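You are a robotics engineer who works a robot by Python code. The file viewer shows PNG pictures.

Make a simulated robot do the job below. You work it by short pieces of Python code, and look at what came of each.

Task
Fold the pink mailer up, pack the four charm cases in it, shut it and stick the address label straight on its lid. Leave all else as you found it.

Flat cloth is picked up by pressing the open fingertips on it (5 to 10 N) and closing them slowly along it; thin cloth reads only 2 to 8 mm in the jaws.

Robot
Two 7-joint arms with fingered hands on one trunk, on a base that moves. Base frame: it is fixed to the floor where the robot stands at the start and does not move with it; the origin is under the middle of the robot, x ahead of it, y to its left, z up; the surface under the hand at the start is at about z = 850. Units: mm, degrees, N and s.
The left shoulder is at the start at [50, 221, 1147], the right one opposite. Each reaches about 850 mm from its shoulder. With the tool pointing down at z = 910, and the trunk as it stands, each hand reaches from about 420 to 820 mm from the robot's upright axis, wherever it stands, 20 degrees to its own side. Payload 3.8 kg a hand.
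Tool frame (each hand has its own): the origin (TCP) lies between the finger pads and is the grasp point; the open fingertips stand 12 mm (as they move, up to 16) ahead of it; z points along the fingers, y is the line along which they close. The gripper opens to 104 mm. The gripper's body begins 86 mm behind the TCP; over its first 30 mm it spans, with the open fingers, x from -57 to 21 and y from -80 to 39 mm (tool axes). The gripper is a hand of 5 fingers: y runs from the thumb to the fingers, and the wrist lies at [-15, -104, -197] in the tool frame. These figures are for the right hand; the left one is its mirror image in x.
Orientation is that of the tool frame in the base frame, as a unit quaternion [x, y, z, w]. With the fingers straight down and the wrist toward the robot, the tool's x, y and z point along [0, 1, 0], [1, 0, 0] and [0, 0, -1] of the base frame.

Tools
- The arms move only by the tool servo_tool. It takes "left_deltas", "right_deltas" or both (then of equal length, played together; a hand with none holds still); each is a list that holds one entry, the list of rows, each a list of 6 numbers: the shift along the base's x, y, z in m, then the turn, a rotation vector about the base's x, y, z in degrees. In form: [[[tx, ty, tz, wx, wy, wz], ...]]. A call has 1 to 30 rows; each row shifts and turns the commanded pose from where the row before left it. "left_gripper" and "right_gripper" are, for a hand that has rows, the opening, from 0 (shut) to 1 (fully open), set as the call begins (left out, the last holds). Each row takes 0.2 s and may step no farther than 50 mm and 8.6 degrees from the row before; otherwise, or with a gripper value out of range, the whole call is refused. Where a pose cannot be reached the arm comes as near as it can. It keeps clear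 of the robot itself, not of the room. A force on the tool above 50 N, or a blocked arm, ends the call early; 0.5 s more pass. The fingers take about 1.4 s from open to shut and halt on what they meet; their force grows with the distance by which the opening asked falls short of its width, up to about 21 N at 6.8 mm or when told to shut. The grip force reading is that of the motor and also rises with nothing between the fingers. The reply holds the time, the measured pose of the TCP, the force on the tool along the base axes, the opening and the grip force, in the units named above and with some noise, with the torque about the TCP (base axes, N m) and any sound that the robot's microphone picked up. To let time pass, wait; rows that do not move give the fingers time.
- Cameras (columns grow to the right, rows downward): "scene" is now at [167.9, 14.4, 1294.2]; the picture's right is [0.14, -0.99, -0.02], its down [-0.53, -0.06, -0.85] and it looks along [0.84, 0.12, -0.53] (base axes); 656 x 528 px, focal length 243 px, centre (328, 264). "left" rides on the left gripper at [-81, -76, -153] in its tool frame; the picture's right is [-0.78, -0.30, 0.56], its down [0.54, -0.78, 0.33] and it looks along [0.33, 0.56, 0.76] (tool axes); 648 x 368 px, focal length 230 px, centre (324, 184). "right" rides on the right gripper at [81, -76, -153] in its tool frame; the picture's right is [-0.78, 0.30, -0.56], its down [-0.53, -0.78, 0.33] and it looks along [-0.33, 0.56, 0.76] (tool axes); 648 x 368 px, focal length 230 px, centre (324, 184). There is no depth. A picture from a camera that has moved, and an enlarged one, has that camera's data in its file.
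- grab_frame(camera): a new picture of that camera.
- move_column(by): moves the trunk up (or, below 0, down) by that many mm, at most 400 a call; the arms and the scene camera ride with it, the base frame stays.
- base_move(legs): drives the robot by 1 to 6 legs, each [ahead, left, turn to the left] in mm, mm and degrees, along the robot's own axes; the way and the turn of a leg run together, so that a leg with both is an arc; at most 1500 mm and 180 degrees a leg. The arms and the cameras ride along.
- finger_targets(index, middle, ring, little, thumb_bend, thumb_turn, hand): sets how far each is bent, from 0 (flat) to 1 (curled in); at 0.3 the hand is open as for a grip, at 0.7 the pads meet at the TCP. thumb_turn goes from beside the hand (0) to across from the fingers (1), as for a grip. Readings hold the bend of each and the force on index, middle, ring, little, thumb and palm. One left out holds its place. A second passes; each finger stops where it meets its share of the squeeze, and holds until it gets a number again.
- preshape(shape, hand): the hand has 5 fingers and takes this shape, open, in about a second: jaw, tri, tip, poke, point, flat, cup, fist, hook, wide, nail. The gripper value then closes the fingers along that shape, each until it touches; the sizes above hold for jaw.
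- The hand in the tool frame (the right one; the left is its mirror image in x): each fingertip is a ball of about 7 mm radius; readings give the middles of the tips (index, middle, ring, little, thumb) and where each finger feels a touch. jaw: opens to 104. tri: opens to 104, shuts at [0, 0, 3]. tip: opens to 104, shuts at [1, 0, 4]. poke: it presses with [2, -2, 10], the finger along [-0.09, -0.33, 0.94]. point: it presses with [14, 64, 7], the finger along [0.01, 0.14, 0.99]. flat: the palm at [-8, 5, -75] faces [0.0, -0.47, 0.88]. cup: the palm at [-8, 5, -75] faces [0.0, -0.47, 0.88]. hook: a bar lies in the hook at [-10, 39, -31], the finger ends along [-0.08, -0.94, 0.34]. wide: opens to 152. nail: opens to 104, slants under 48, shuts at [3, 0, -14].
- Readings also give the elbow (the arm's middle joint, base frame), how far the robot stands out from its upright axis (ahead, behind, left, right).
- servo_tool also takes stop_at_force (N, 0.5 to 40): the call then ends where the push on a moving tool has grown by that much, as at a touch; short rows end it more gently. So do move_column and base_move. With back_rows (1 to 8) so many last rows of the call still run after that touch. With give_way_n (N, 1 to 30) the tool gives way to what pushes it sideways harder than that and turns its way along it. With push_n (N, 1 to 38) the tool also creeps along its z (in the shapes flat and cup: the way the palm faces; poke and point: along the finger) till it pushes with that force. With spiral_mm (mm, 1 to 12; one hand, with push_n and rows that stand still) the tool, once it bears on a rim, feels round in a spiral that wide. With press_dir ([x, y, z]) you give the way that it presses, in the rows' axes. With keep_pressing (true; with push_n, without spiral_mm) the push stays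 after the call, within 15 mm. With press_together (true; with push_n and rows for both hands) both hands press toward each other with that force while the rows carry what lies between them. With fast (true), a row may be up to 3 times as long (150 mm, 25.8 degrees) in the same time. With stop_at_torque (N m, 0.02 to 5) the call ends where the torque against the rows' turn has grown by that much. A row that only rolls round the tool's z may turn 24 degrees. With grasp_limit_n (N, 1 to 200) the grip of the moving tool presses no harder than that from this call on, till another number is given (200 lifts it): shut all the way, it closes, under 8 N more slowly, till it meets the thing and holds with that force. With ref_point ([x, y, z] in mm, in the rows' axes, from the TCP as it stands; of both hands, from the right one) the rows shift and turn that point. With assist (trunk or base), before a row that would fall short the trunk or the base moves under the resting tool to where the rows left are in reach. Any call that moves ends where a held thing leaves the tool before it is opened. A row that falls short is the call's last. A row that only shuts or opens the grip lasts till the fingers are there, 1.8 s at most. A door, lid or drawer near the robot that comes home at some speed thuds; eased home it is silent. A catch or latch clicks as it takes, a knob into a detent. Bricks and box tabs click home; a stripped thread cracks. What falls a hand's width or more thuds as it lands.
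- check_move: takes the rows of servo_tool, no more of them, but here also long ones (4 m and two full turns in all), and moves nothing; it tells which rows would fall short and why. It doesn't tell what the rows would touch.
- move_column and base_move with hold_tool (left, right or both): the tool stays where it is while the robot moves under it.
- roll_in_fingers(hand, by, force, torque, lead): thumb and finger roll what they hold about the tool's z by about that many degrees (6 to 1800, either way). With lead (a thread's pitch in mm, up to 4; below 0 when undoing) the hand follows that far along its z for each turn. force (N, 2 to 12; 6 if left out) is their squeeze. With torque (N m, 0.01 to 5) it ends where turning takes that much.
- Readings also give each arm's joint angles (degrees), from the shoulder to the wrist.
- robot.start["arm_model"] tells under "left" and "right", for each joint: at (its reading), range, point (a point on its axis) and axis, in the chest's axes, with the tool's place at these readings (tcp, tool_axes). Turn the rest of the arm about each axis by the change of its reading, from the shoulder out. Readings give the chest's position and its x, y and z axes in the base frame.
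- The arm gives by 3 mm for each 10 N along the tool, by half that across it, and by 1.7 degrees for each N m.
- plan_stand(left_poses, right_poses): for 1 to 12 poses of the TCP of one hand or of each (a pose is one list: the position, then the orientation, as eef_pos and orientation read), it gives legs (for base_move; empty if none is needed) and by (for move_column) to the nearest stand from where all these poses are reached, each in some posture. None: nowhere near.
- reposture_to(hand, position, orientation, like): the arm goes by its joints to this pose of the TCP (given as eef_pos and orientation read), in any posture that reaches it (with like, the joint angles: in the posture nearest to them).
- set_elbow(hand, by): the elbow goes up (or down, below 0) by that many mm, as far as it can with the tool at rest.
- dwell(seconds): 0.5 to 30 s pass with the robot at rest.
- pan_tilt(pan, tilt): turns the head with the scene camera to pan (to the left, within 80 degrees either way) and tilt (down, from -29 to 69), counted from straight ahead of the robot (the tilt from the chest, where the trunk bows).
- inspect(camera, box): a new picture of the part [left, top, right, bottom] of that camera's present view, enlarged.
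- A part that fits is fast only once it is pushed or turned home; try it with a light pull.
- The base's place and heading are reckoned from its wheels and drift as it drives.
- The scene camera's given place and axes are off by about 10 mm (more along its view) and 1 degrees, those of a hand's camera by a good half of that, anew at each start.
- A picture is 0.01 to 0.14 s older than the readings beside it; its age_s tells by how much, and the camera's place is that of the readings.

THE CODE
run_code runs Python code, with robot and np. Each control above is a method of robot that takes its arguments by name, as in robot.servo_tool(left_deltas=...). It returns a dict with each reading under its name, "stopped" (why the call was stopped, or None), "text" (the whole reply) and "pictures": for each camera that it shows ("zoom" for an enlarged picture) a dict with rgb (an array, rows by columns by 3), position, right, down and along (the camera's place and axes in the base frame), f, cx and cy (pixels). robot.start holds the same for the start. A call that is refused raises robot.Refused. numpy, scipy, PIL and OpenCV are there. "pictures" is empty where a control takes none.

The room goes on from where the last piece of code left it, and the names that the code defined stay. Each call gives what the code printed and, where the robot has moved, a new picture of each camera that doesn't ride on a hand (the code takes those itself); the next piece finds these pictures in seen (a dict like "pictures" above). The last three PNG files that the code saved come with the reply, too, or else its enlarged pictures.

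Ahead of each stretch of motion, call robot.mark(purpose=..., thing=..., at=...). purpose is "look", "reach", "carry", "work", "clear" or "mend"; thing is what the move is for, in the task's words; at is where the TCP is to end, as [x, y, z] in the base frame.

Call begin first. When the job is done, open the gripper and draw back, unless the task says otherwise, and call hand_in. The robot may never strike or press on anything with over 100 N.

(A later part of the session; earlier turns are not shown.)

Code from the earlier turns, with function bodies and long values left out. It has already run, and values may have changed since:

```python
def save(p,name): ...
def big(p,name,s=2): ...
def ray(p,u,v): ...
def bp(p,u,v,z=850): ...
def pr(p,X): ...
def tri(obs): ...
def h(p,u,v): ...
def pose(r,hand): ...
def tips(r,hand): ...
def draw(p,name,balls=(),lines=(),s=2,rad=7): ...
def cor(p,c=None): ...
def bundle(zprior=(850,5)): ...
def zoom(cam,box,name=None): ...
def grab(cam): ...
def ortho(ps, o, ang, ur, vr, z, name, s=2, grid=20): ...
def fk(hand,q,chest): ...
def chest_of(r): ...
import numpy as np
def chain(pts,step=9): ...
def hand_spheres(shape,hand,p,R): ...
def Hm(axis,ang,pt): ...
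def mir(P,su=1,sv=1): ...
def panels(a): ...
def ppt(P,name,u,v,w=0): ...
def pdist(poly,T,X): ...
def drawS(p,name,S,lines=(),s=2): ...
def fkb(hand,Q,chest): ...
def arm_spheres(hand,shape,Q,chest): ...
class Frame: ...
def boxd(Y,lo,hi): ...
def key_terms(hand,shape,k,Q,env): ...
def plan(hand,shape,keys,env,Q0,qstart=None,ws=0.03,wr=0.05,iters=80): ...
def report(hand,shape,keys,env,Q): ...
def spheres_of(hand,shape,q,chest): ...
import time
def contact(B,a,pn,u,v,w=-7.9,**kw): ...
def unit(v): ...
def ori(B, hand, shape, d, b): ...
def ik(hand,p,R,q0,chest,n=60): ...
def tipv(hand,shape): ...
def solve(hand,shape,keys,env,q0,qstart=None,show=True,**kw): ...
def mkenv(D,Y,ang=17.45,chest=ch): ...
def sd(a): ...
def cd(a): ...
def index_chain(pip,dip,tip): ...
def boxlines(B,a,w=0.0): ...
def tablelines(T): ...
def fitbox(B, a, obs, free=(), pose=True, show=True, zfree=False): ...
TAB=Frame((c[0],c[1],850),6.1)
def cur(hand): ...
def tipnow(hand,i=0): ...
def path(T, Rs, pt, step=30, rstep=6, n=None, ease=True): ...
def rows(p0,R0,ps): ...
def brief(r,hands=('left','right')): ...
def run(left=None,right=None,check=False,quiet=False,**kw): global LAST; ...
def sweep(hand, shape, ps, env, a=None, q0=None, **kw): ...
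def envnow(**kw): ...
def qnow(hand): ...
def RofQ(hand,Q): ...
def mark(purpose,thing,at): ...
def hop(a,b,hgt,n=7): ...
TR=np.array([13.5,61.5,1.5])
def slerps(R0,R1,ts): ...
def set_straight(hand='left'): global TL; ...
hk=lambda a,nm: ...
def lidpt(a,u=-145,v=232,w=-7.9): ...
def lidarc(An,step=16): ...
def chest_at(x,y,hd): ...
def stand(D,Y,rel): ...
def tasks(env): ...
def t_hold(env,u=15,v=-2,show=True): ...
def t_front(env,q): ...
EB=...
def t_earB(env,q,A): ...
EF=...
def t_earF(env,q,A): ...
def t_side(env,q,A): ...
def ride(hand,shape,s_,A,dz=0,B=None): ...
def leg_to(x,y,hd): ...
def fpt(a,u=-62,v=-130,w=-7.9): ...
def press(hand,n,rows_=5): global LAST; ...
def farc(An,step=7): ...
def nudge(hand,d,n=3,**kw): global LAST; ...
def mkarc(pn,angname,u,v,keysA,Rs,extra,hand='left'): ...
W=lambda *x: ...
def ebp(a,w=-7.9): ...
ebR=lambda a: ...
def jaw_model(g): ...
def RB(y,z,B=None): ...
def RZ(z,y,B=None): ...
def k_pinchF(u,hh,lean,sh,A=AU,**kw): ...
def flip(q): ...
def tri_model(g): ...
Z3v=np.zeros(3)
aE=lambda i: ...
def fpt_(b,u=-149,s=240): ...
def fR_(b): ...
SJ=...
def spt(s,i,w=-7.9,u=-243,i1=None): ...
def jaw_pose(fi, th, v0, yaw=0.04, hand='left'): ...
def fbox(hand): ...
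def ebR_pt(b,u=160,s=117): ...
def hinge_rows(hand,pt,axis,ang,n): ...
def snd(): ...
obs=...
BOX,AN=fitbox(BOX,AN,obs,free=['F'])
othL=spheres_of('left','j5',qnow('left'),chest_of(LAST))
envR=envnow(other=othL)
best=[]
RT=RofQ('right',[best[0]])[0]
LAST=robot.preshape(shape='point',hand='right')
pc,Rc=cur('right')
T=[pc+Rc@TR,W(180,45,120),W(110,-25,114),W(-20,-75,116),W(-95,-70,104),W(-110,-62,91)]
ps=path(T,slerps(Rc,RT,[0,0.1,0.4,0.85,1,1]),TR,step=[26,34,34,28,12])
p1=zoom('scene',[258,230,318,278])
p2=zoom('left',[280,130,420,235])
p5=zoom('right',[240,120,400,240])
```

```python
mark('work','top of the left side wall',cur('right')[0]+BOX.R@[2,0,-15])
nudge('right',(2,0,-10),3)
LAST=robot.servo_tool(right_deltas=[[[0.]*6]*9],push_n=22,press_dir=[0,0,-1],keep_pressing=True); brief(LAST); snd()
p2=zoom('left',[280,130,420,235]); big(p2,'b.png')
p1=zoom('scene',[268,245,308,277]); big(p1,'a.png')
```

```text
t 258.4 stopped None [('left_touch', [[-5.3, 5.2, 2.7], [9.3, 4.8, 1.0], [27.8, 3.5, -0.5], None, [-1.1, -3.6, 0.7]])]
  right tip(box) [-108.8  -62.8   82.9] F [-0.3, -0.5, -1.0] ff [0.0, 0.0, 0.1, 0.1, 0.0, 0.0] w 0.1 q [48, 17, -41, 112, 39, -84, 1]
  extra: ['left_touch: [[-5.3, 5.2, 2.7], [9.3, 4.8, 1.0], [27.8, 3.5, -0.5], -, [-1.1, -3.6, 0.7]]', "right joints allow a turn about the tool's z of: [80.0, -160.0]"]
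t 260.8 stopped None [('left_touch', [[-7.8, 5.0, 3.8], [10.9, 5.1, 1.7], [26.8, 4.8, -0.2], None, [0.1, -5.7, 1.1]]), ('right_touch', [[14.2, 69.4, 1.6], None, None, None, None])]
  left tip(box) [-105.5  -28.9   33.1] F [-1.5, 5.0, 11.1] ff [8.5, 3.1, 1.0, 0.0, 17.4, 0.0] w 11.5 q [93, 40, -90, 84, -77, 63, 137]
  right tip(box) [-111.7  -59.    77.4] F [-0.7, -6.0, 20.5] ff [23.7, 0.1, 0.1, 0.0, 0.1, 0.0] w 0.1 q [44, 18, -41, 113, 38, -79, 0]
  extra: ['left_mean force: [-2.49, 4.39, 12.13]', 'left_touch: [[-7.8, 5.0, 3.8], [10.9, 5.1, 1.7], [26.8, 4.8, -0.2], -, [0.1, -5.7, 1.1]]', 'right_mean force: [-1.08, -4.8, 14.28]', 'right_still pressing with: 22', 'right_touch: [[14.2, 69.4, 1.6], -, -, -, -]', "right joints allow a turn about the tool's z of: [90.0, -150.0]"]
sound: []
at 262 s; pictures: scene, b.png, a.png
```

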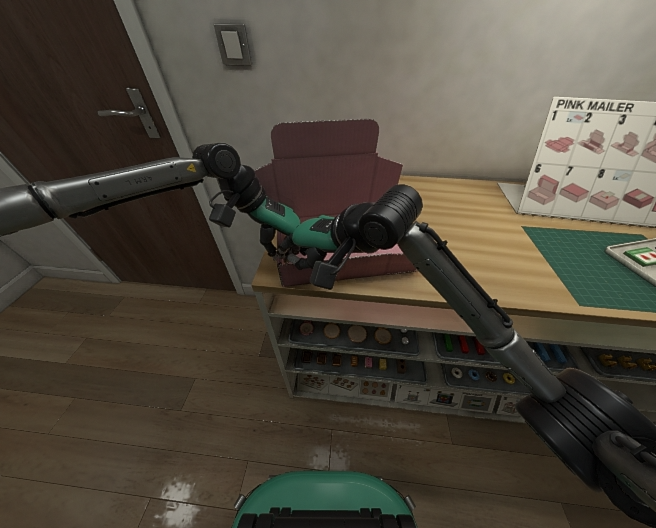

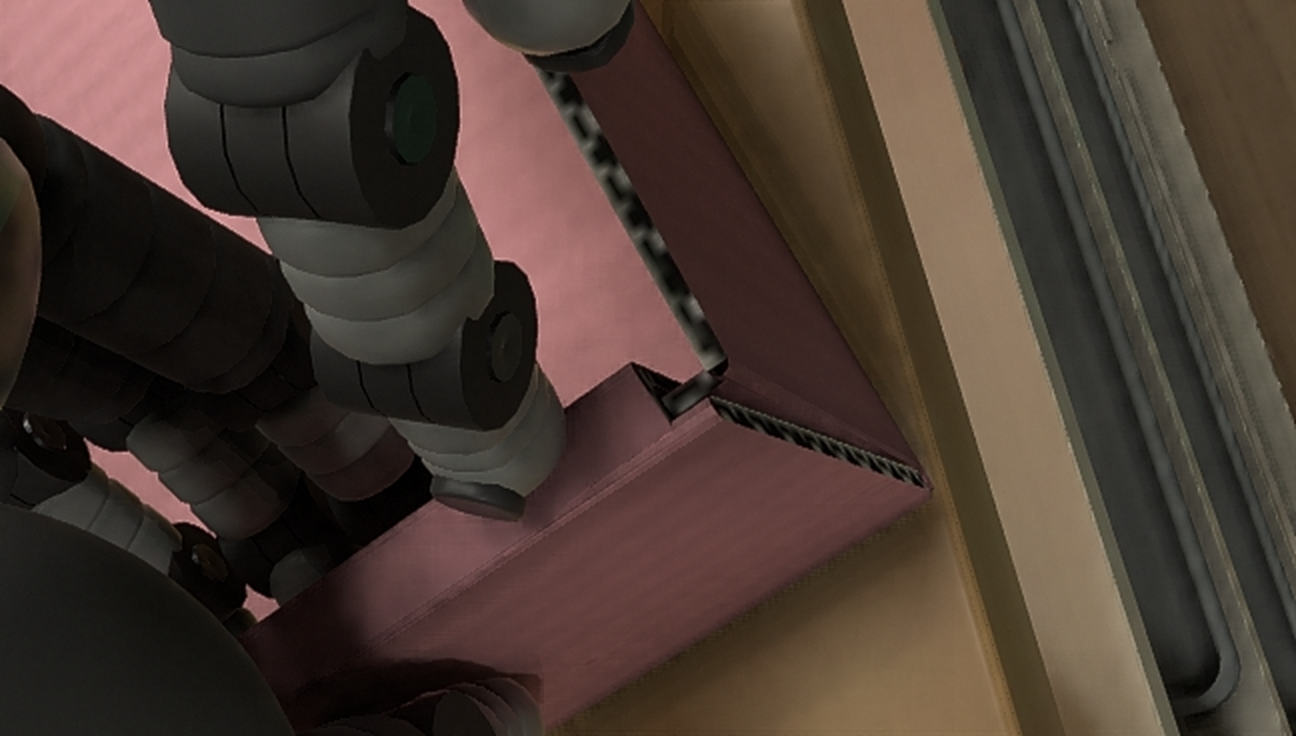

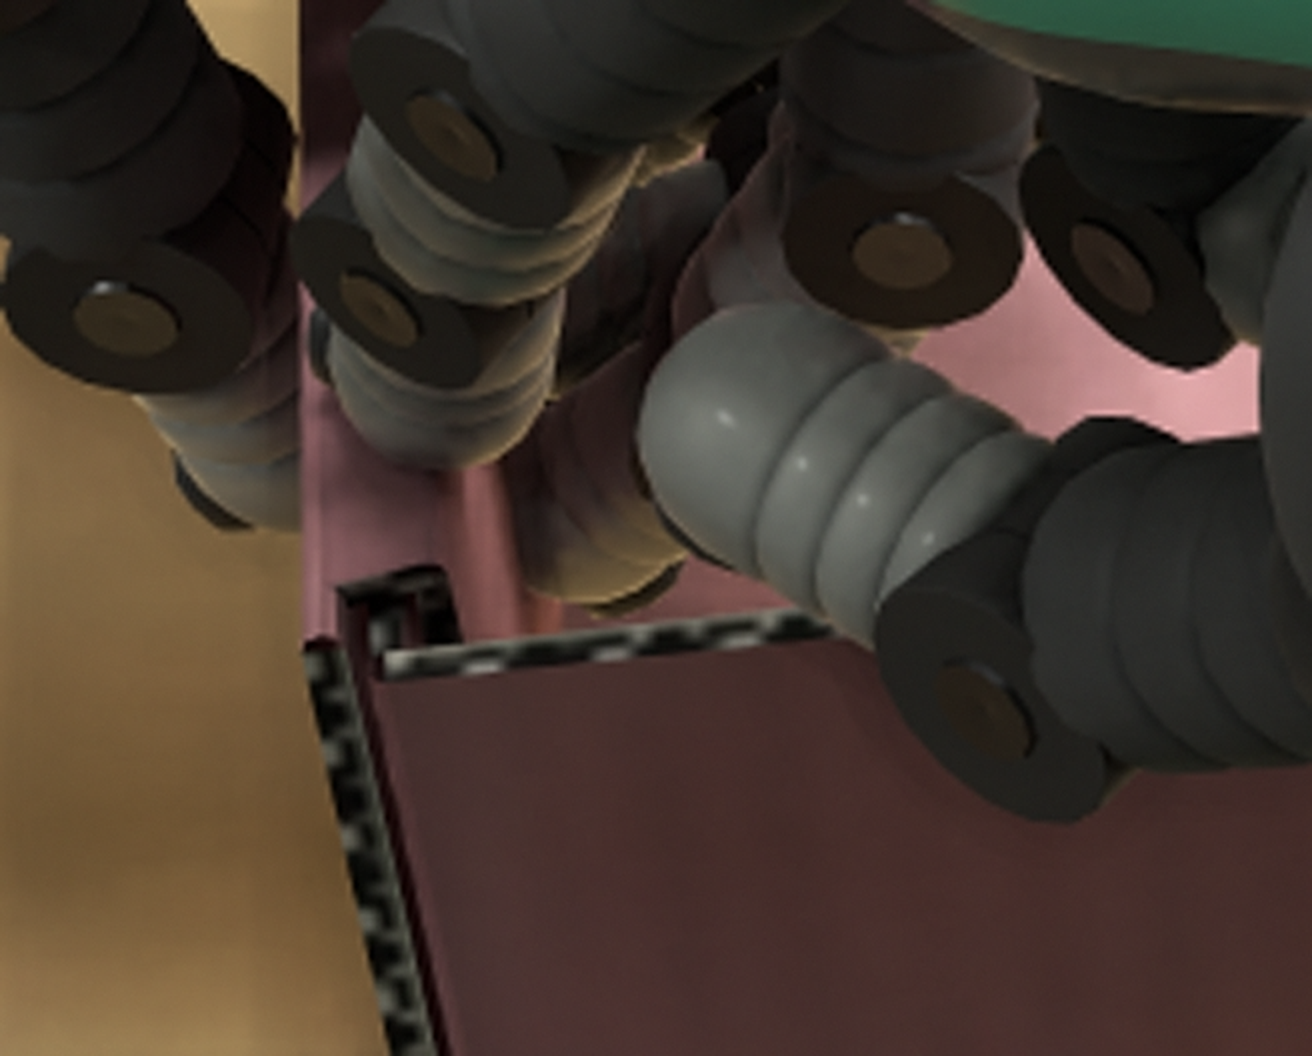

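```python
LAST=robot.servo_tool(right_deltas=[[[0.]*6]*5],push_n=28,press_dir=[0,0,-1],keep_pressing=True); brief(LAST); snd(); print([k for k in LAST if not k.startswith(('left','right'))]); print(LAST['right_fingertips'],LAST['right_bend'])
p2=zoom('left',[280,130,420,235]); big(p2,'b.png')
p1=zoom('scene',[268,245,308,277]); big(p1,'a.png')
p5=grab('right'); draw(p5,'c.png',[],boxlines(BOX,AN))
```

```text
t 263.1 stopped None [('left_touch', [[-5.6, 5.8, 2.8], [11.2, 4.8, 1.7], [26.8, 4.9, 0.0], None, [-0.9, -4.5, 0.8]]), ('right_touch', [[14.5, 67.1, 3.0], None, None, None, None]), ('heard', 'click, click')]
  left tip(box) [-105.7  -27.    32.5] F [-1.2, 5.5, 10.0] ff [7.5, 3.2, 1.3, 0.0, 17.1, 0.0] w 12.2 q [93, 40, -90, 84, -77, 63, 137]
  right tip(box) [-109.9  -58.3   75.5] F [0.4, -4.7, 27.8] ff [28.9, 0.0, 0.1, 0.0, 0.0, 0.1] w 0.1 q [44, 18, -41, 113, 38, -78, 0]
  extra: ['left_mean force: [-0.69, 5.53, 9.59]', 'left_touch: [[-5.6, 5.8, 2.8], [11.2, 4.8, 1.7], [26.8, 4.9, 0.0], -, [-0.9, -4.5, 0.8]]', 'right_mean force: [0.07, -4.84, 25.5]', 'right_still pressing with: 28', 'right_touch: [[14.5, 67.1, 3.0], -, -, -, -]', "right joints allow a turn about the tool's z of: [90.0, -150.0]", 'heard: click, click']
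sound: ['heard: click, click']
['stopped', 'text', 't', 'trunk travel left (down, up)', 'robot x, y, heading', 'stands out', 'chest position', 'chest axes', 'head pan, tilt', 'heard', 'pictures']
[[13.8, 63.6, -1.1], [-10.1, -7.6, -58.4], [-24.4, -9.5, -62.8], [-37.6, -9.6, -67.3], [18.1, 31.1, -27.0]] [0.28, 1.0, 1.0, 1.0, 0.98, 0.87]
at 263 s; pictures: scene, b.png, a.png, c.png
```

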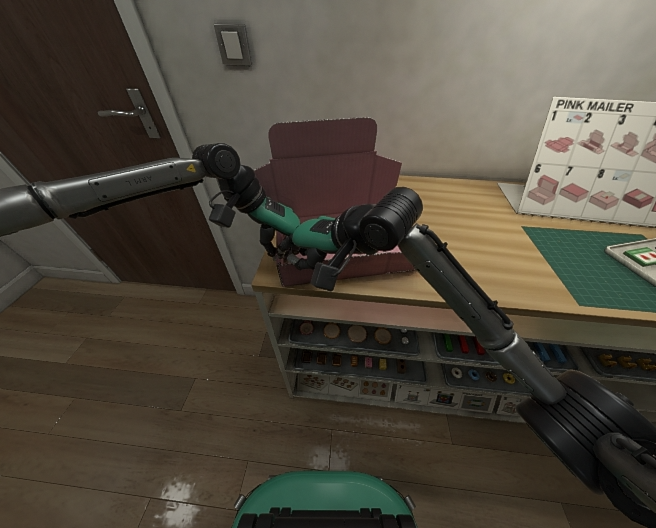

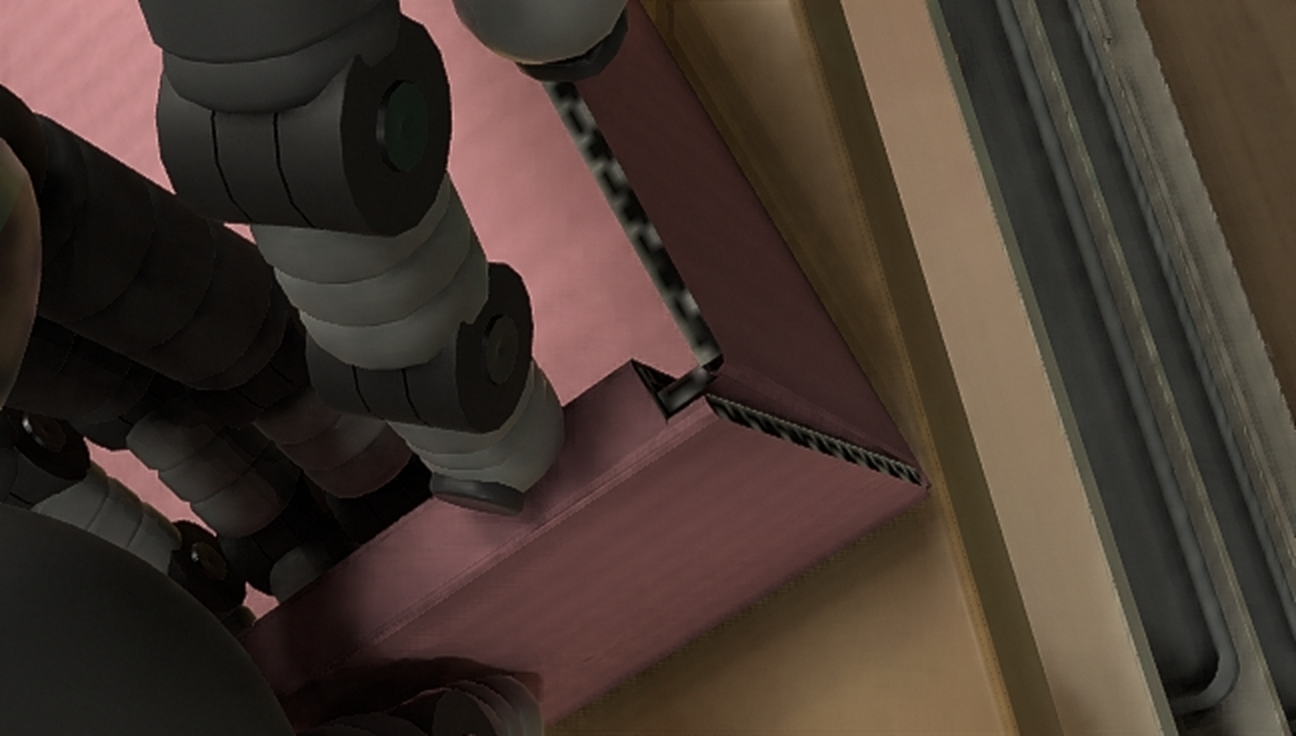

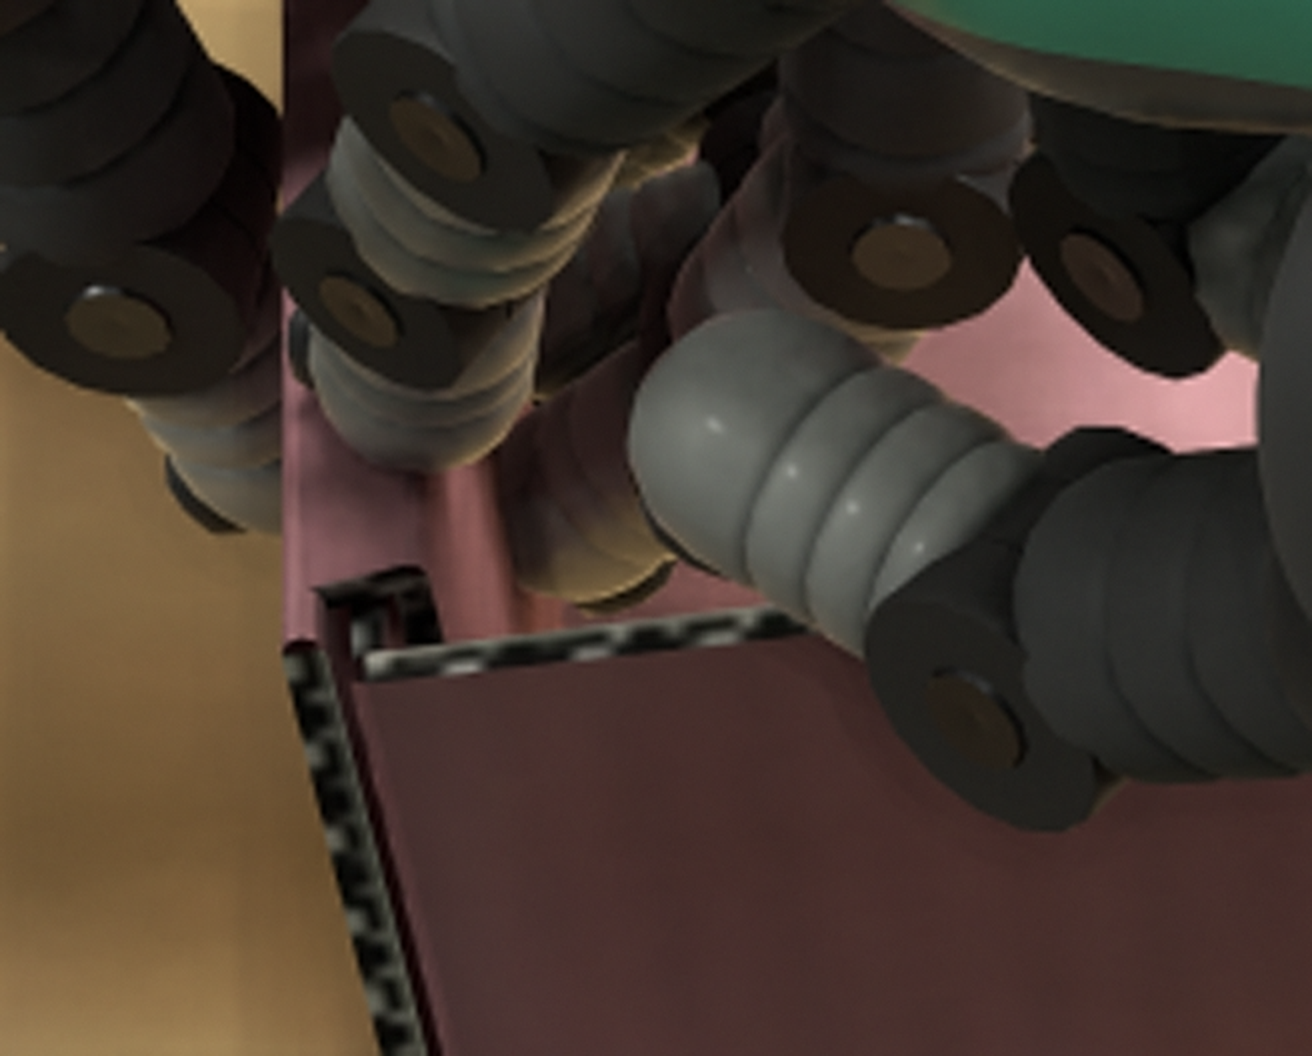

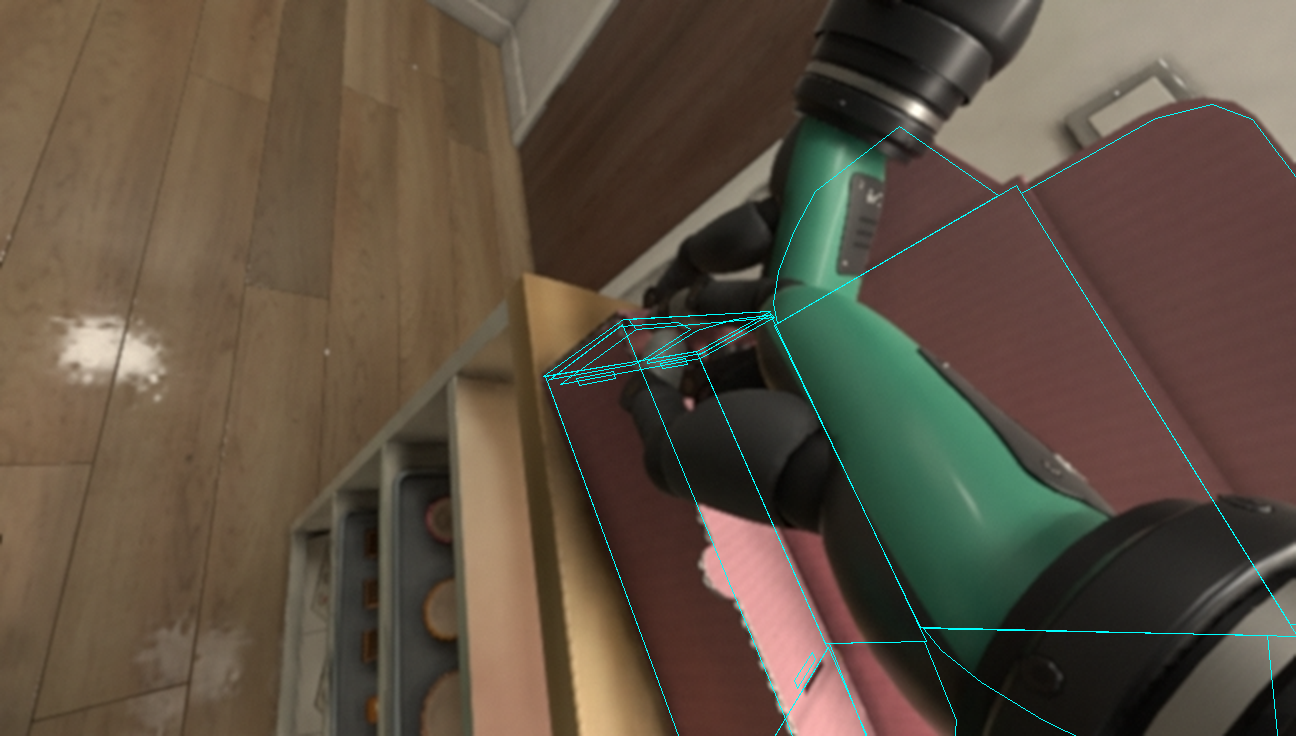

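```python
AN.update(F=88,B=90,sL=90.5,iL=180,i1L=86,eBR=4)
othL=spheres_of('left','j5',qnow('left'),chest_of(LAST)); envR=envnow(other=othL)
mx=lambda x:(-x[0],x[1],x[2])
EF2=EF+((158,(0.7,-0.55,-1.0),(0.8,0.3,1)),)
KF=[e[0] for e in EF2]; VF=(104,104,103,102,100,98,96)
ks=[contact(BOX,{**AN,'eFR':a},'eFR',170,-v_,name='e%d'%a,ramp=0.1,wR=0.03,R=ori(BOX,'right','point',mx(d),mx(bb))) for (a,d,bb),v_ in zip(EF2,VF)]
QF_=solve('right','point',ks,envR,qnow('right'))
EB3=EB+((158,(0.55,0.7,-1.0),(0,1,1)),); KB=[e[0] for e in EB3]
ks=[contact(BOX,{**AN,'eFR':89,'eBR':a},'eBR',170,v_,name='e%d'%a,ramp=0.1,wR=0.03,R=ori(BOX,'right','point',mx(d),mx(bb))) for (a,d,bb),v_ in zip(EB3,VF)]
QB_=solve('right','point',ks,envR,QF_[-1])
```

```text
right point cost 5.1
e0       [9, 45, -3, 100, 102, -53, -40] tip [170, -83, 30] z [-0.55, 0.19, -0.81] y [-0.38, 0.81, 0.45] eFR:7 table:10 sR:23
e30      [21, 43, -9, 90, 103, -58, -45] tip [166, -53, 31] z [-0.55, 0.17, -0.82] y [-0.45, 0.77, 0.46] table:11 eFR:12 iR:14
e60      [35, 39, -18, 77, 105, -66, -52] tip [148, -29, 31] z [-0.55, 0.1, -0.83] y [-0.56, 0.69, 0.45] iR:11 table:13 eFR:13
e90      [48, 34, -27, 63, 106, -75, -60] tip [120, -18, 30] z [-0.52, -0.01, -0.85] y [-0.7, 0.57, 0.43] eFR:13 iR:14 table:16
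e115     [58, 29, -34, 51, 105, -84, -66] tip [95, -19, 28] z [-0.47, -0.11, -0.88] y [-0.81, 0.44, 0.38] eFR:11 tR:17 sR:17
e135     [65, 24, -39, 43, 102, -90, -70] tip [77, -29, 26] z [-0.39, -0.18, -0.9] y [-0.89, 0.33, 0.32] eFR:9 base:18 sR:20
e158     [68, 21, -42, 41, 100, -94, -73] tip [62, -46, 23] z [-0.32, -0.24, -0.92] y [-0.94, 0.21, 0.27] eFR:7 F:13 base:15
right point cost 74.2
e0       [79, 55, -94, 83, 130, -8, -18] tip [170, 82, 30] z [-0.52, 0.3, -0.8] y [0.0, 0.94, 0.35] eBR:-5 iR:10 table:11
e30      [78, 47, -82, 60, 138, -51, -30] tip [166, 52, 30] z [-0.61, -0.11, -0.78] y [-0.32, 0.94, 0.11] eBR:1 iR:16 table:17
e60      [74, 43, -75, 54, 136, -62, -37] tip [148, 28, 29] z [-0.61, -0.22, -0.76] y [-0.46, 0.88, 0.12] eBR:9 iR:12 table:13
e90      [74, 38, -71, 49, 132, -69, -43] tip [120, 17, 28] z [-0.56, -0.27, -0.78] y [-0.6, 0.79, 0.16] iR:12 eBR:13 tR:14
e115     [78, 29, -70, 38, 126, -77, -46] tip [95, 19, 26] z [-0.45, -0.34, -0.82] y [-0.71, 0.7, 0.1] eFR:8 eBR:10 sR:17
e135     [93, 32, -88, 71, 89, -71, 7] tip [77, 28, 24] z [0.07, -0.35, -0.94] y [-0.41, 0.85, -0.34] eBR:2 eFR:10 fR:12
e158     [93, 36, -91, 82, 78, -57, 5] tip [62, 45, 22] z [0.17, -0.06, -0.98] y [-0.54, 0.83, -0.14] eBR:5 eFR:9 fR:10
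at 263 s; pictures: none, as the robot has not moved
```

```python
pLh,RLh=cur('left'); pLb=BOX.l(pLh); RLb=BOX.R.T@RLh; print(pLb,TAB.l(pLh),TAB.ang)
def box_at(ut,rel,over):
    B=Frame((0,0,850.9),TAB.ang+rel); d=TAB.R.T@(B.R@np.array([243,-35,0.])); o=TAB.w((ut,-over-d[1],0)); return Frame((o[0],o[1],850.9),TAB.ang+rel)
def evalB(B,show=False,ch=None):
    ch=ch or chest_of(LAST); out={}
    qL,e=ik('left',B.w(pLb),B.R@RLb,qnow('left'),ch); env=dict(chest=ch,box=B,table=TAB,other=spheres_of('left','j5',qL,ch))
    def cost(keys,sh,q0):
        Q=[];q=q0
        for k in keys:
            q,_=ik('right',k['tip']-k['R']@(np.array(k['pt'],float) if 'pt' in k else tipv('right',k.get('shape',sh))),k['R'],q,ch); Q.append(q)
        Q,c=plan('right',sh,keys,env,np.array(Q),iters=40)
        if show: report('right',sh,keys,env,Q)
        return Q,round(c,1)
    ks=[contact(B,{**AN,'eFR':a},'eFR',170,-v_,name='e%d'%a,ramp=0.1,wR=0.03,R=ori(B,'right','point',mx(d),mx(bb))) for (a,d,bb),v_ in zip(EF2,VF)]
    out['F']=cost(ks,'point',np.array([9,45,-3,100,102,-53,-40.]))
    ks=[contact(B,{**AN,'eFR':89,'eBR':a},'eBR',170,v_,name='e%d'%a,ramp=0.1,wR=0.03,R=ori(B,'right','point',mx(d),mx(bb))) for (a,d,bb),v_ in zip(EB3,VF)]
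    out['B']=cost(ks,'point',np.array([75,47,-75,60,135,-55,-25.]))
    A2={**AN,'eFR':90,'eBR':90}
    ks=[contact(B,{**A2,'sR':s,'iR':i,'i1R':i/2},'iR',243,-35,name='s%d i%d'%(s,i),ramp=0.02,wR=0.1,shape='j60',R=RZ(mx(z),mx((0.8*sd(i),0,cd(i*0.6))),B),margin=8) for s,i,z in SJ]
    ks+=[dict(P=panels({**A2,'sR':90,'iR':180}),tip=B.w((112.7,-25,38)),pt=(0,0,3),R=RB((-1,0,-0.15),(0,0.04,-1),B),wR=1,shape='j5',ignore=('sR','iR','tR','eFR','eBR'),name='pinch')]
    out['S']=cost(ks,'j60',np.array([15,19,-13,52,4,81,25.]))
    return out,np.round(qL).astype(int).tolist(),round(e,1)
t0_=time.time()
for ut,rel in ((170,-15),(260,-15),(260,-22),(350,-15),(350,-22)):
    B=box_at(ut,rel,32); o,qL_,e=evalB(B); print(ut,rel,np.round(TAB.l(B.o)),{k:v[1] for k,v in o.items()},qL_,e,round(time.time()-t0_))
```

```text
[-114.9  -20.9   36.8] [50.3 55.2 37.7] 6.1
170 -15 [170.  65.   1.] {'F': np.float64(29.7), 'B': np.float64(25.5), 'S': np.float64(18.5)} [83, 26, -72, 63, -80, 85, 101] 0.0 30
260 -15 [260.  65.   1.] {'F': np.float64(25.8), 'B': np.float64(45.6), 'S': np.float64(16.1)} [85, 16, -75, 60, -81, 81, 108] 0.0 55
260 -22 [260.  91.   1.] {'F': np.float64(38.6), 'B': np.float64(23.7), 'S': np.float64(17.8)} [89, 0, -75, 28, -78, 88, 87] 0.0 78
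350 -15 [350.  65.   1.] {'F': np.float64(4.2), 'B': np.float64(16.3), 'S': np.float64(14.2)} [87, 3, -78, 50, -81, 78, 112] 0.0 100
350 -22 [350.  91.   1.] {'F': np.float64(4.3), 'B': np.float64(21.3), 'S': np.float64(15.4)} [91, -14, -77, 18, -78, 84, 89] 9.2 123
at 263 s; pictures: none, as the robot has not moved
```

```python
B2=box_at(330,-14,30); o,qL_,e=evalB(B2,show=True); print(np.round(TAB.l(B2.o)),{k:v[1] for k,v in o.items()},qL_,e)
print(TAB.l(B2.w([(-116,-74,0),(116,-74,0),(259,69,0),(259,-69,0),(185,75,0),(-116,74,0)])))
```

```text
e0       [-44, 25, 38, 129, 101, -42, -39] tip [170, -83, 30] z [-0.58, 0.18, -0.8] y [-0.38, 0.8, 0.46] eFR:7 sR:23 tR:27
e30      [-35, 30, 37, 123, 101, -47, -40] tip [166, -53, 31] z [-0.57, 0.16, -0.81] y [-0.46, 0.76, 0.47] eFR:11 iR:12 sR:23
e60      [-23, 36, 32, 114, 101, -55, -42] tip [148, -29, 31] z [-0.56, 0.08, -0.82] y [-0.58, 0.68, 0.46] iR:10 eFR:13 tR:18
e90      [-10, 40, 24, 106, 101, -64, -45] tip [120, -18, 30] z [-0.53, -0.02, -0.85] y [-0.71, 0.56, 0.43] eFR:13 iR:13 tR:16
e115     [1, 43, 16, 100, 100, -72, -47] tip [95, -19, 28] z [-0.48, -0.12, -0.87] y [-0.81, 0.44, 0.39] eFR:11 tR:16 sR:16
e135     [9, 44, 9, 96, 99, -79, -48] tip [77, -29, 26] z [-0.41, -0.2, -0.89] y [-0.88, 0.32, 0.33] eFR:10 base:18 sR:18
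e158     [14, 44, 4, 96, 98, -83, -49] tip [62, -46, 23] z [-0.34, -0.24, -0.91] y [-0.93, 0.22, 0.29] eFR:7 F:13 base:15
e0       [30, 69, -23, 74, 122, -70, -13] tip [170, 82, 30] z [-0.56, -0.47, -0.68] y [-0.55, 0.83, -0.12] eBR:-0 iR:18 table:19
e30      [17, 63, -5, 78, 117, -75, -14] tip [166, 52, 30] z [-0.57, -0.49, -0.66] y [-0.6, 0.8, -0.07] eBR:7 iR:12 table:14
e60      [10, 57, 5, 86, 110, -77, -11] tip [148, 28, 29] z [-0.56, -0.5, -0.66] y [-0.62, 0.78, -0.06] iR:10 eBR:12 table:12
e90      [11, 54, 6, 91, 102, -78, -5] tip [120, 17, 28] z [-0.51, -0.51, -0.69] y [-0.64, 0.77, -0.09] eBR:12 iR:15 eFR:15
e115     [22, 52, -3, 91, 95, -85, 4] tip [95, 19, 26] z [-0.41, -0.58, -0.7] y [-0.64, 0.73, -0.23] eBR:8 eFR:10 base:18
e135     [36, 55, -18, 103, 74, -90, 34] tip [77, 28, 24] z [-0.21, -0.51, -0.83] y [-0.34, 0.84, -0.43] eBR:3 eFR:10 fR:11
e158     [37, 54, -22, 109, 62, -87, 42] tip [62, 45, 22] z [-0.18, -0.36, -0.91] y [-0.24, 0.92, -0.32] eBR:3 eFR:10 fR:10
s0 i0    [-4, 21, 15, 60, -3, 88, 38] tip [243, -35, -8] z [-0.63, 0.77, 0.12] y [0.08, -0.09, 0.99] iR:0 table:11 tR:44
s25 i0   [-9, 24, 19, 74, -7, 81, 48] tip [234, -35, 47] z [-0.74, 0.67, 0.09] y [0.07, -0.06, 1.0] iR:5 table:12 tR:44
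s55 i0   [-11, 26, 22, 87, -15, 73, 62] tip [195, -35, 100] z [-0.85, 0.52, -0.0] y [-0.01, -0.01, 1.0] iR:7 table:20 tR:44
s90 i0   [-6, 26, 21, 96, -31, 67, 77] tip [124, -35, 127] z [-0.92, 0.36, -0.16] y [-0.16, 0.04, 0.99] iR:6 sR:15 eFR:18
s92 i45  [0, 39, 19, 105, -58, 66, 101] tip [79, -35, 116] z [-0.75, 0.2, -0.63] y [-0.64, 0.01, 0.77] iR:3 sR:8 eFR:9
s92 i90  [12, 49, 7, 109, -83, 73, 124] tip [57, -35, 79] z [-0.37, 0.11, -0.92] y [-0.93, 0.02, 0.37] iR:2 sR:7 eFR:9
s91 i115 [21, 48, 0, 108, -92, 82, 130] tip [60, -35, 57] z [-0.18, 0.05, -0.98] y [-0.98, 0.01, 0.18] iR:1 sR:12 tR:15
pinch    [33, 48, -13, 106, -105, 93, 137] tip [113, -25, 38] z [0.15, 0.04, -0.99] y [-0.99, 0.0, -0.15] base:27 table:29 F:33
[330.  63.   1.] {'F': np.float64(4.2), 'B': np.float64(16.6), 'S': np.float64(14.3)} [86, 7, -77, 56, -81, 78, 113] 0.0
[[199.5  19.    0.9]
 [424.7 -37.1   0.9]
 [598.   67.    0.9]
 [564.6 -66.9   0.9]
 [527.6  90.8   0.9]
 [235.3 162.6   0.9]]
at 263 s; pictures: none, as the robot has not moved
```

```python
mark('clear','top of the left side wall',cur('right')[0]+[0,0,30])
pc,Rc=cur('right')
D={'right_deltas':[[list(BOX.R@np.array(d)/1000)+[0,0,0.] for d in ((0,0,10),(2,-1,16),(8,-4,18))]],'left_deltas':[[[0,0,0.002,0,0,0.]]*3]}
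D={k:[[[float(x) for x in r] for r in v[0]]] for k,v in D.items()}
LAST=robot.servo_tool(**D); brief(LAST); print(fbox('left'),BOX.l(cur('left')[0]))
p1=zoom('scene',[250,180,450,340]); draw(p1,'a.png',[],boxlines(BOX,AN))
def sweep2(hand,shape,ps,Bs,a,others=None,q0=None,**kw):
    ch=chest_of(LAST); q=qnow(hand) if q0 is None else q0; worst={}; qs=[]
    for i,(p,R) in enumerate(ps):
        q,e=ik(hand,p,R,q,ch,n=14); qs.append(q); env=dict(chest=ch,box=Bs[min(i,len(Bs)-1)],table=TAB)
        if others is not None: env['other']=others[min(i,len(others)-1)]
        _,_,clr,_=key_terms(hand,shape,dict(P=panels(a(i) if callable(a) else a),**kw),q[None],env); clr['-ikerr']=-e
        for k,v in clr.items():
            if v<worst.get(k,(1e9,))[0]: worst[k]=(round(float(v),1),i)
    print(hand,len(ps),sorted(worst.items(),key=lambda x:x[1])[:5],np.round(q).astype(int).tolist()); return qs
def boxmove(B0,B1,n,lift=0,piv=(-115,-21,0)):
    s=(1-np.cos(np.pi*np.arange(1,n+1)/n))/2; out=[]
    for x in s:
        F=Frame((0,0,0),B0.ang+(B1.ang-B0.ang)*x); c=B0.w(piv)*(1-x)+B1.w(piv)*x+[0,0,lift*min(1,np.sin(np.pi*x)*3)]; out.append(Frame(c-F.w(piv),F.ang))
    return out
pLh,RLh=cur('left'); pLb=BOX.l(pLh); RLb=BOX.R.T@RLh
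Bs=boxmove(BOX,B2,16); psL=[(B.w(pLb),B.R@RLb) for B in Bs]
qsL=sweep2('left','j5',psL,Bs,AN,ignore=('sL','iL','tL','eFL','eBL'))
RF_=RofQ('right',o['F'][0]); pc,Rc=cur('right')
T=[pc+Rc@TR,W(-10,-120,125),B2.w((120,-150,110)),B2.w((185,-125,55))]
psR=path(T,slerps(Rc,RF_[0],[0,0.3,0.8,1]),TR,n=16)
qsR=sweep2('right','point',psR,Bs,AN,others=[spheres_of('left','j5',q,chest_of(LAST)) for q in qsL])
run(left=psL,right=psR,check=True)
```

```text
t 265.0 stopped None [('left_touch', [[-6.7, 7.0, 4.1], [10.8, 6.0, 2.2], [28.2, 5.0, -1.0], None, [-1.1, -3.7, 1.5]])]
  left tip(box) [-102.9  -29.3   32.4] F [0.2, 0.0, 3.1] ff [9.5, 5.2, 1.6, 0.0, 16.1, 0.0] w 10.2 q [93, 40, -90, 84, -77, 63, 137]
  right tip(box) [-100.3  -66.9   96.9] F [-0.4, 0.0, 0.4] ff [0.0, 0.1, 0.0, 0.0, 0.0, 0.1] w 96.1 q [49, 18, -40, 114, 41, -87, 2]
  extra: ['left_touch: [[-6.7, 7.0, 4.1], [10.8, 6.0, 2.2], [28.2, 5.0, -1.0], -, [-1.1, -3.7, 1.5]]', "left joints allow a turn about the tool's z of: [80.0, -20.0]", "right joints allow a turn about the tool's z of: [70.0, -180.0]"]
[0.1 0.2 3.1] [-112.9  -22.1   38.3]
left 16 [('-ikerr', (-0.0, 15)), ('base', (24.2, 15)), ('table', (26.5, 0)), ('fL', (30.8, 15)), ('lid', (33.7, 0))] [84, 7, -74, 57, -85, 80, 115]
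right 16 [('-ikerr', (-102.1, 9)), ('other', (21.3, 0)), ('F', (25.0, 0)), ('tL', (30.1, 0)), ('iL', (30.1, 0))] [-47, 13, 48, 137, 103, -53, -41]
rows 16 max step {'left': (np.float64(15.9), np.float64(2.8)), 'right': (np.float64(32.0), np.float64(4.7))}
['right hand would fall short: row 6, 7, 8, 9, 10, 11, 12, 13 (row 6: joint 4 at its end (1 is at the shoulder); short by 4.0 mm and 0.0 degrees; another posture of the arm reaches the last pose; with assist the robot looks for a place from which the rows are in reach)']
at 265 s; pictures: scene, a.png
```

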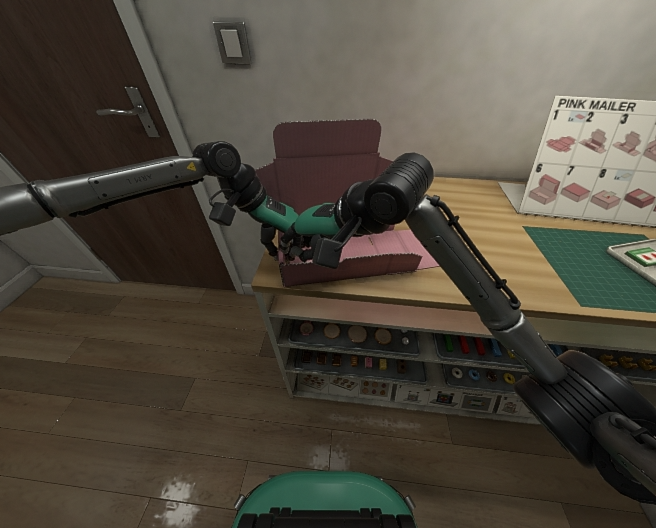

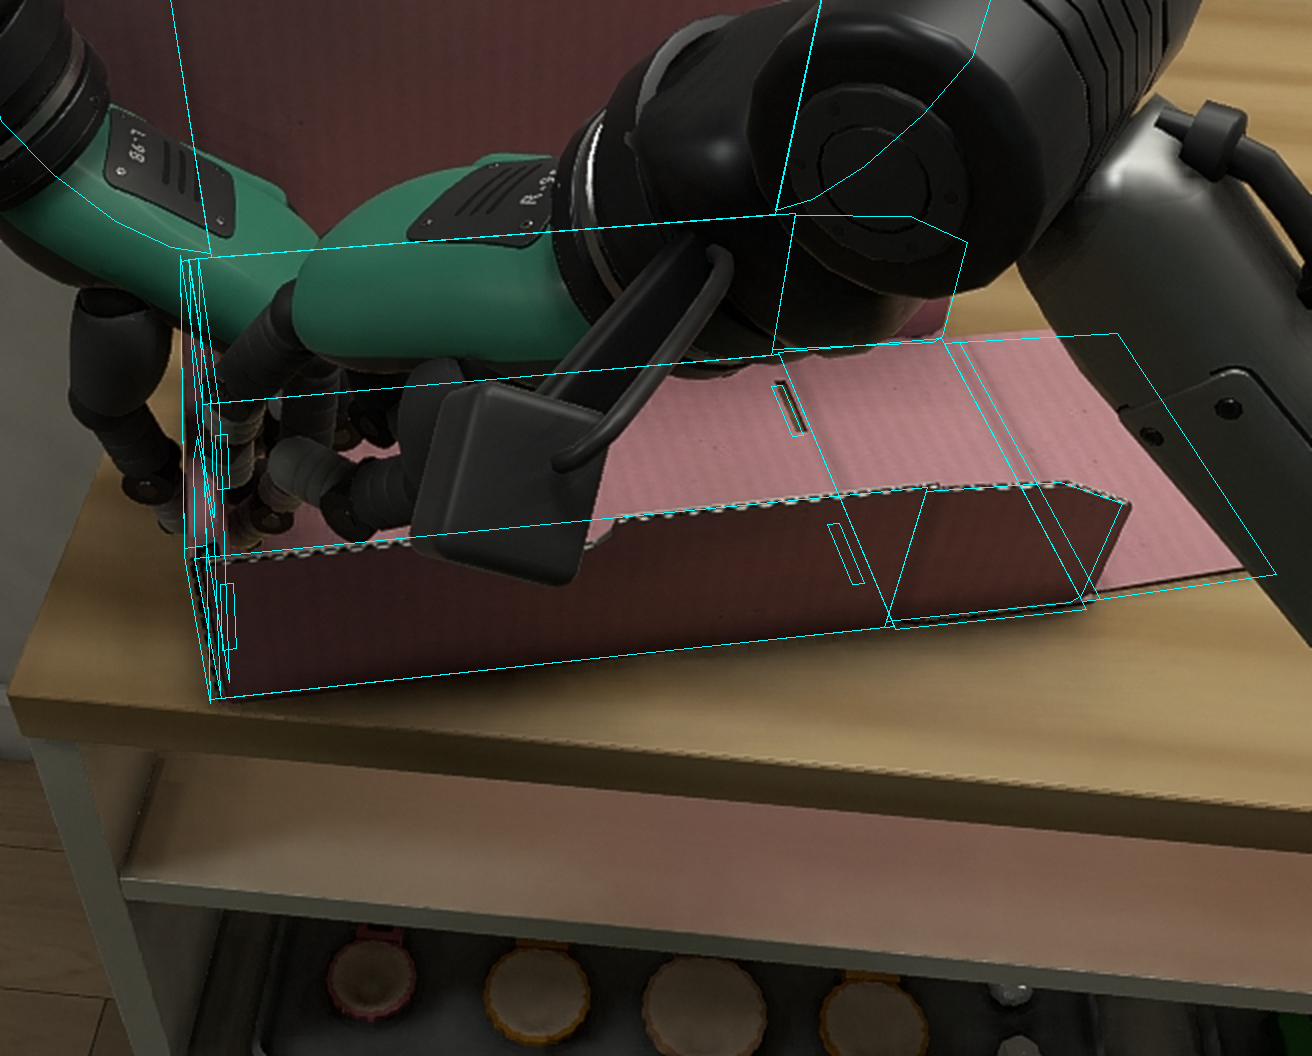

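```python
RFe=RofQ('right',QF_); pc,Rc=cur('right')
envR=envnow(other=spheres_of('left','j5',qnow('left'),chest_of(LAST)))
T=[pc+Rc@TR,W(-30,-85,104),W(90,-112,88),W(160,-116,52),W(174,-100,33)]
ps=path(T,slerps(Rc,RFe[0],[0,0.25,0.8,1,1]),TR,step=[30,34,28,14])
sweep('right','point',ps,envR,a=AN); run(right=ps,check=True)
```

```text
right sweep 13 [('-ikerr', (-0.0, 12)), ('table', (14.1, 12)), ('eFR', (16.7, 12)), ('other', (20.0, 0)), ('F', (22.9, 0)), ('tL', (28.6, 0))] q end [4, 44, 4, 104, 101, -56, -39]
rows 13 max step {'right': (np.float64(32.1), np.float64(5.3))}
['every row is in reach']
at 265 s; pictures: scene
```

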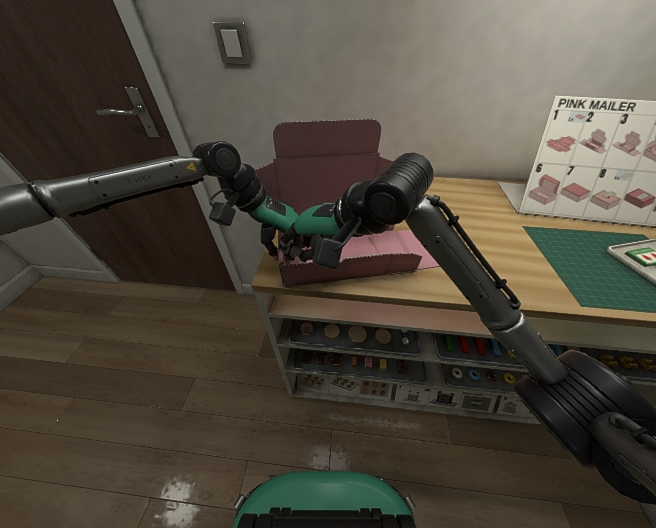

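```python
mark('reach','front right ear of the mailer',ps[-1][0])
pl,Rl=cur('left')
run(right=ps,left=[(pl+[0,0,-1.0*min(i+1,4)],Rl) for i in range(len(ps))]); print(fbox('left'))
p1=zoom('scene',[250,180,450,340]); draw(p1,'a.png',[tipnow('right')],boxlines(BOX,AN))
p5=grab('right'); draw(p5,'c.png',[tipnow('right')],boxlines(BOX,AN))
p2=zoom('left',[200,0,440,136]); draw(p2,'b.png',[tipnow('right')],boxlines(BOX,AN))
```

```text
t 268.1 stopped None [('left_touch', [[-7.1, 6.5, 3.7], [10.7, 5.6, 3.1], [28.1, 4.9, 0.1], None, [-1.4, -3.9, 1.3]])]
  left tip(box) [-101.5  -29.2   33.5] F [0.1, -1.2, 9.5] ff [9.8, 5.6, 1.6, 0.0, 16.5, 0.1] w 9.6 q [93, 40, -90, 84, -77, 63, 137]
  right tip(box) [171.7 -98.8  34.5] F [0.1, 0.1, -0.4] ff [0.0, 0.1, 0.1, 0.0, 0.1, 0.1] w 96.1 q [6, 33, 10, 104, 91, -66, -38]
  extra: ['left_touch: [[-7.1, 6.5, 3.7], [10.7, 5.6, 3.1], [28.1, 4.9, 0.1], -, [-1.4, -3.9, 1.3]]', "left joints allow a turn about the tool's z of: [80.0, -20.0]", "right joints allow a turn about the tool's z of: [180.0, -150.0]"]
[ 1.2 -0.3  9.5]
at 268 s; pictures: scene, a.png, c.png, b.png
```

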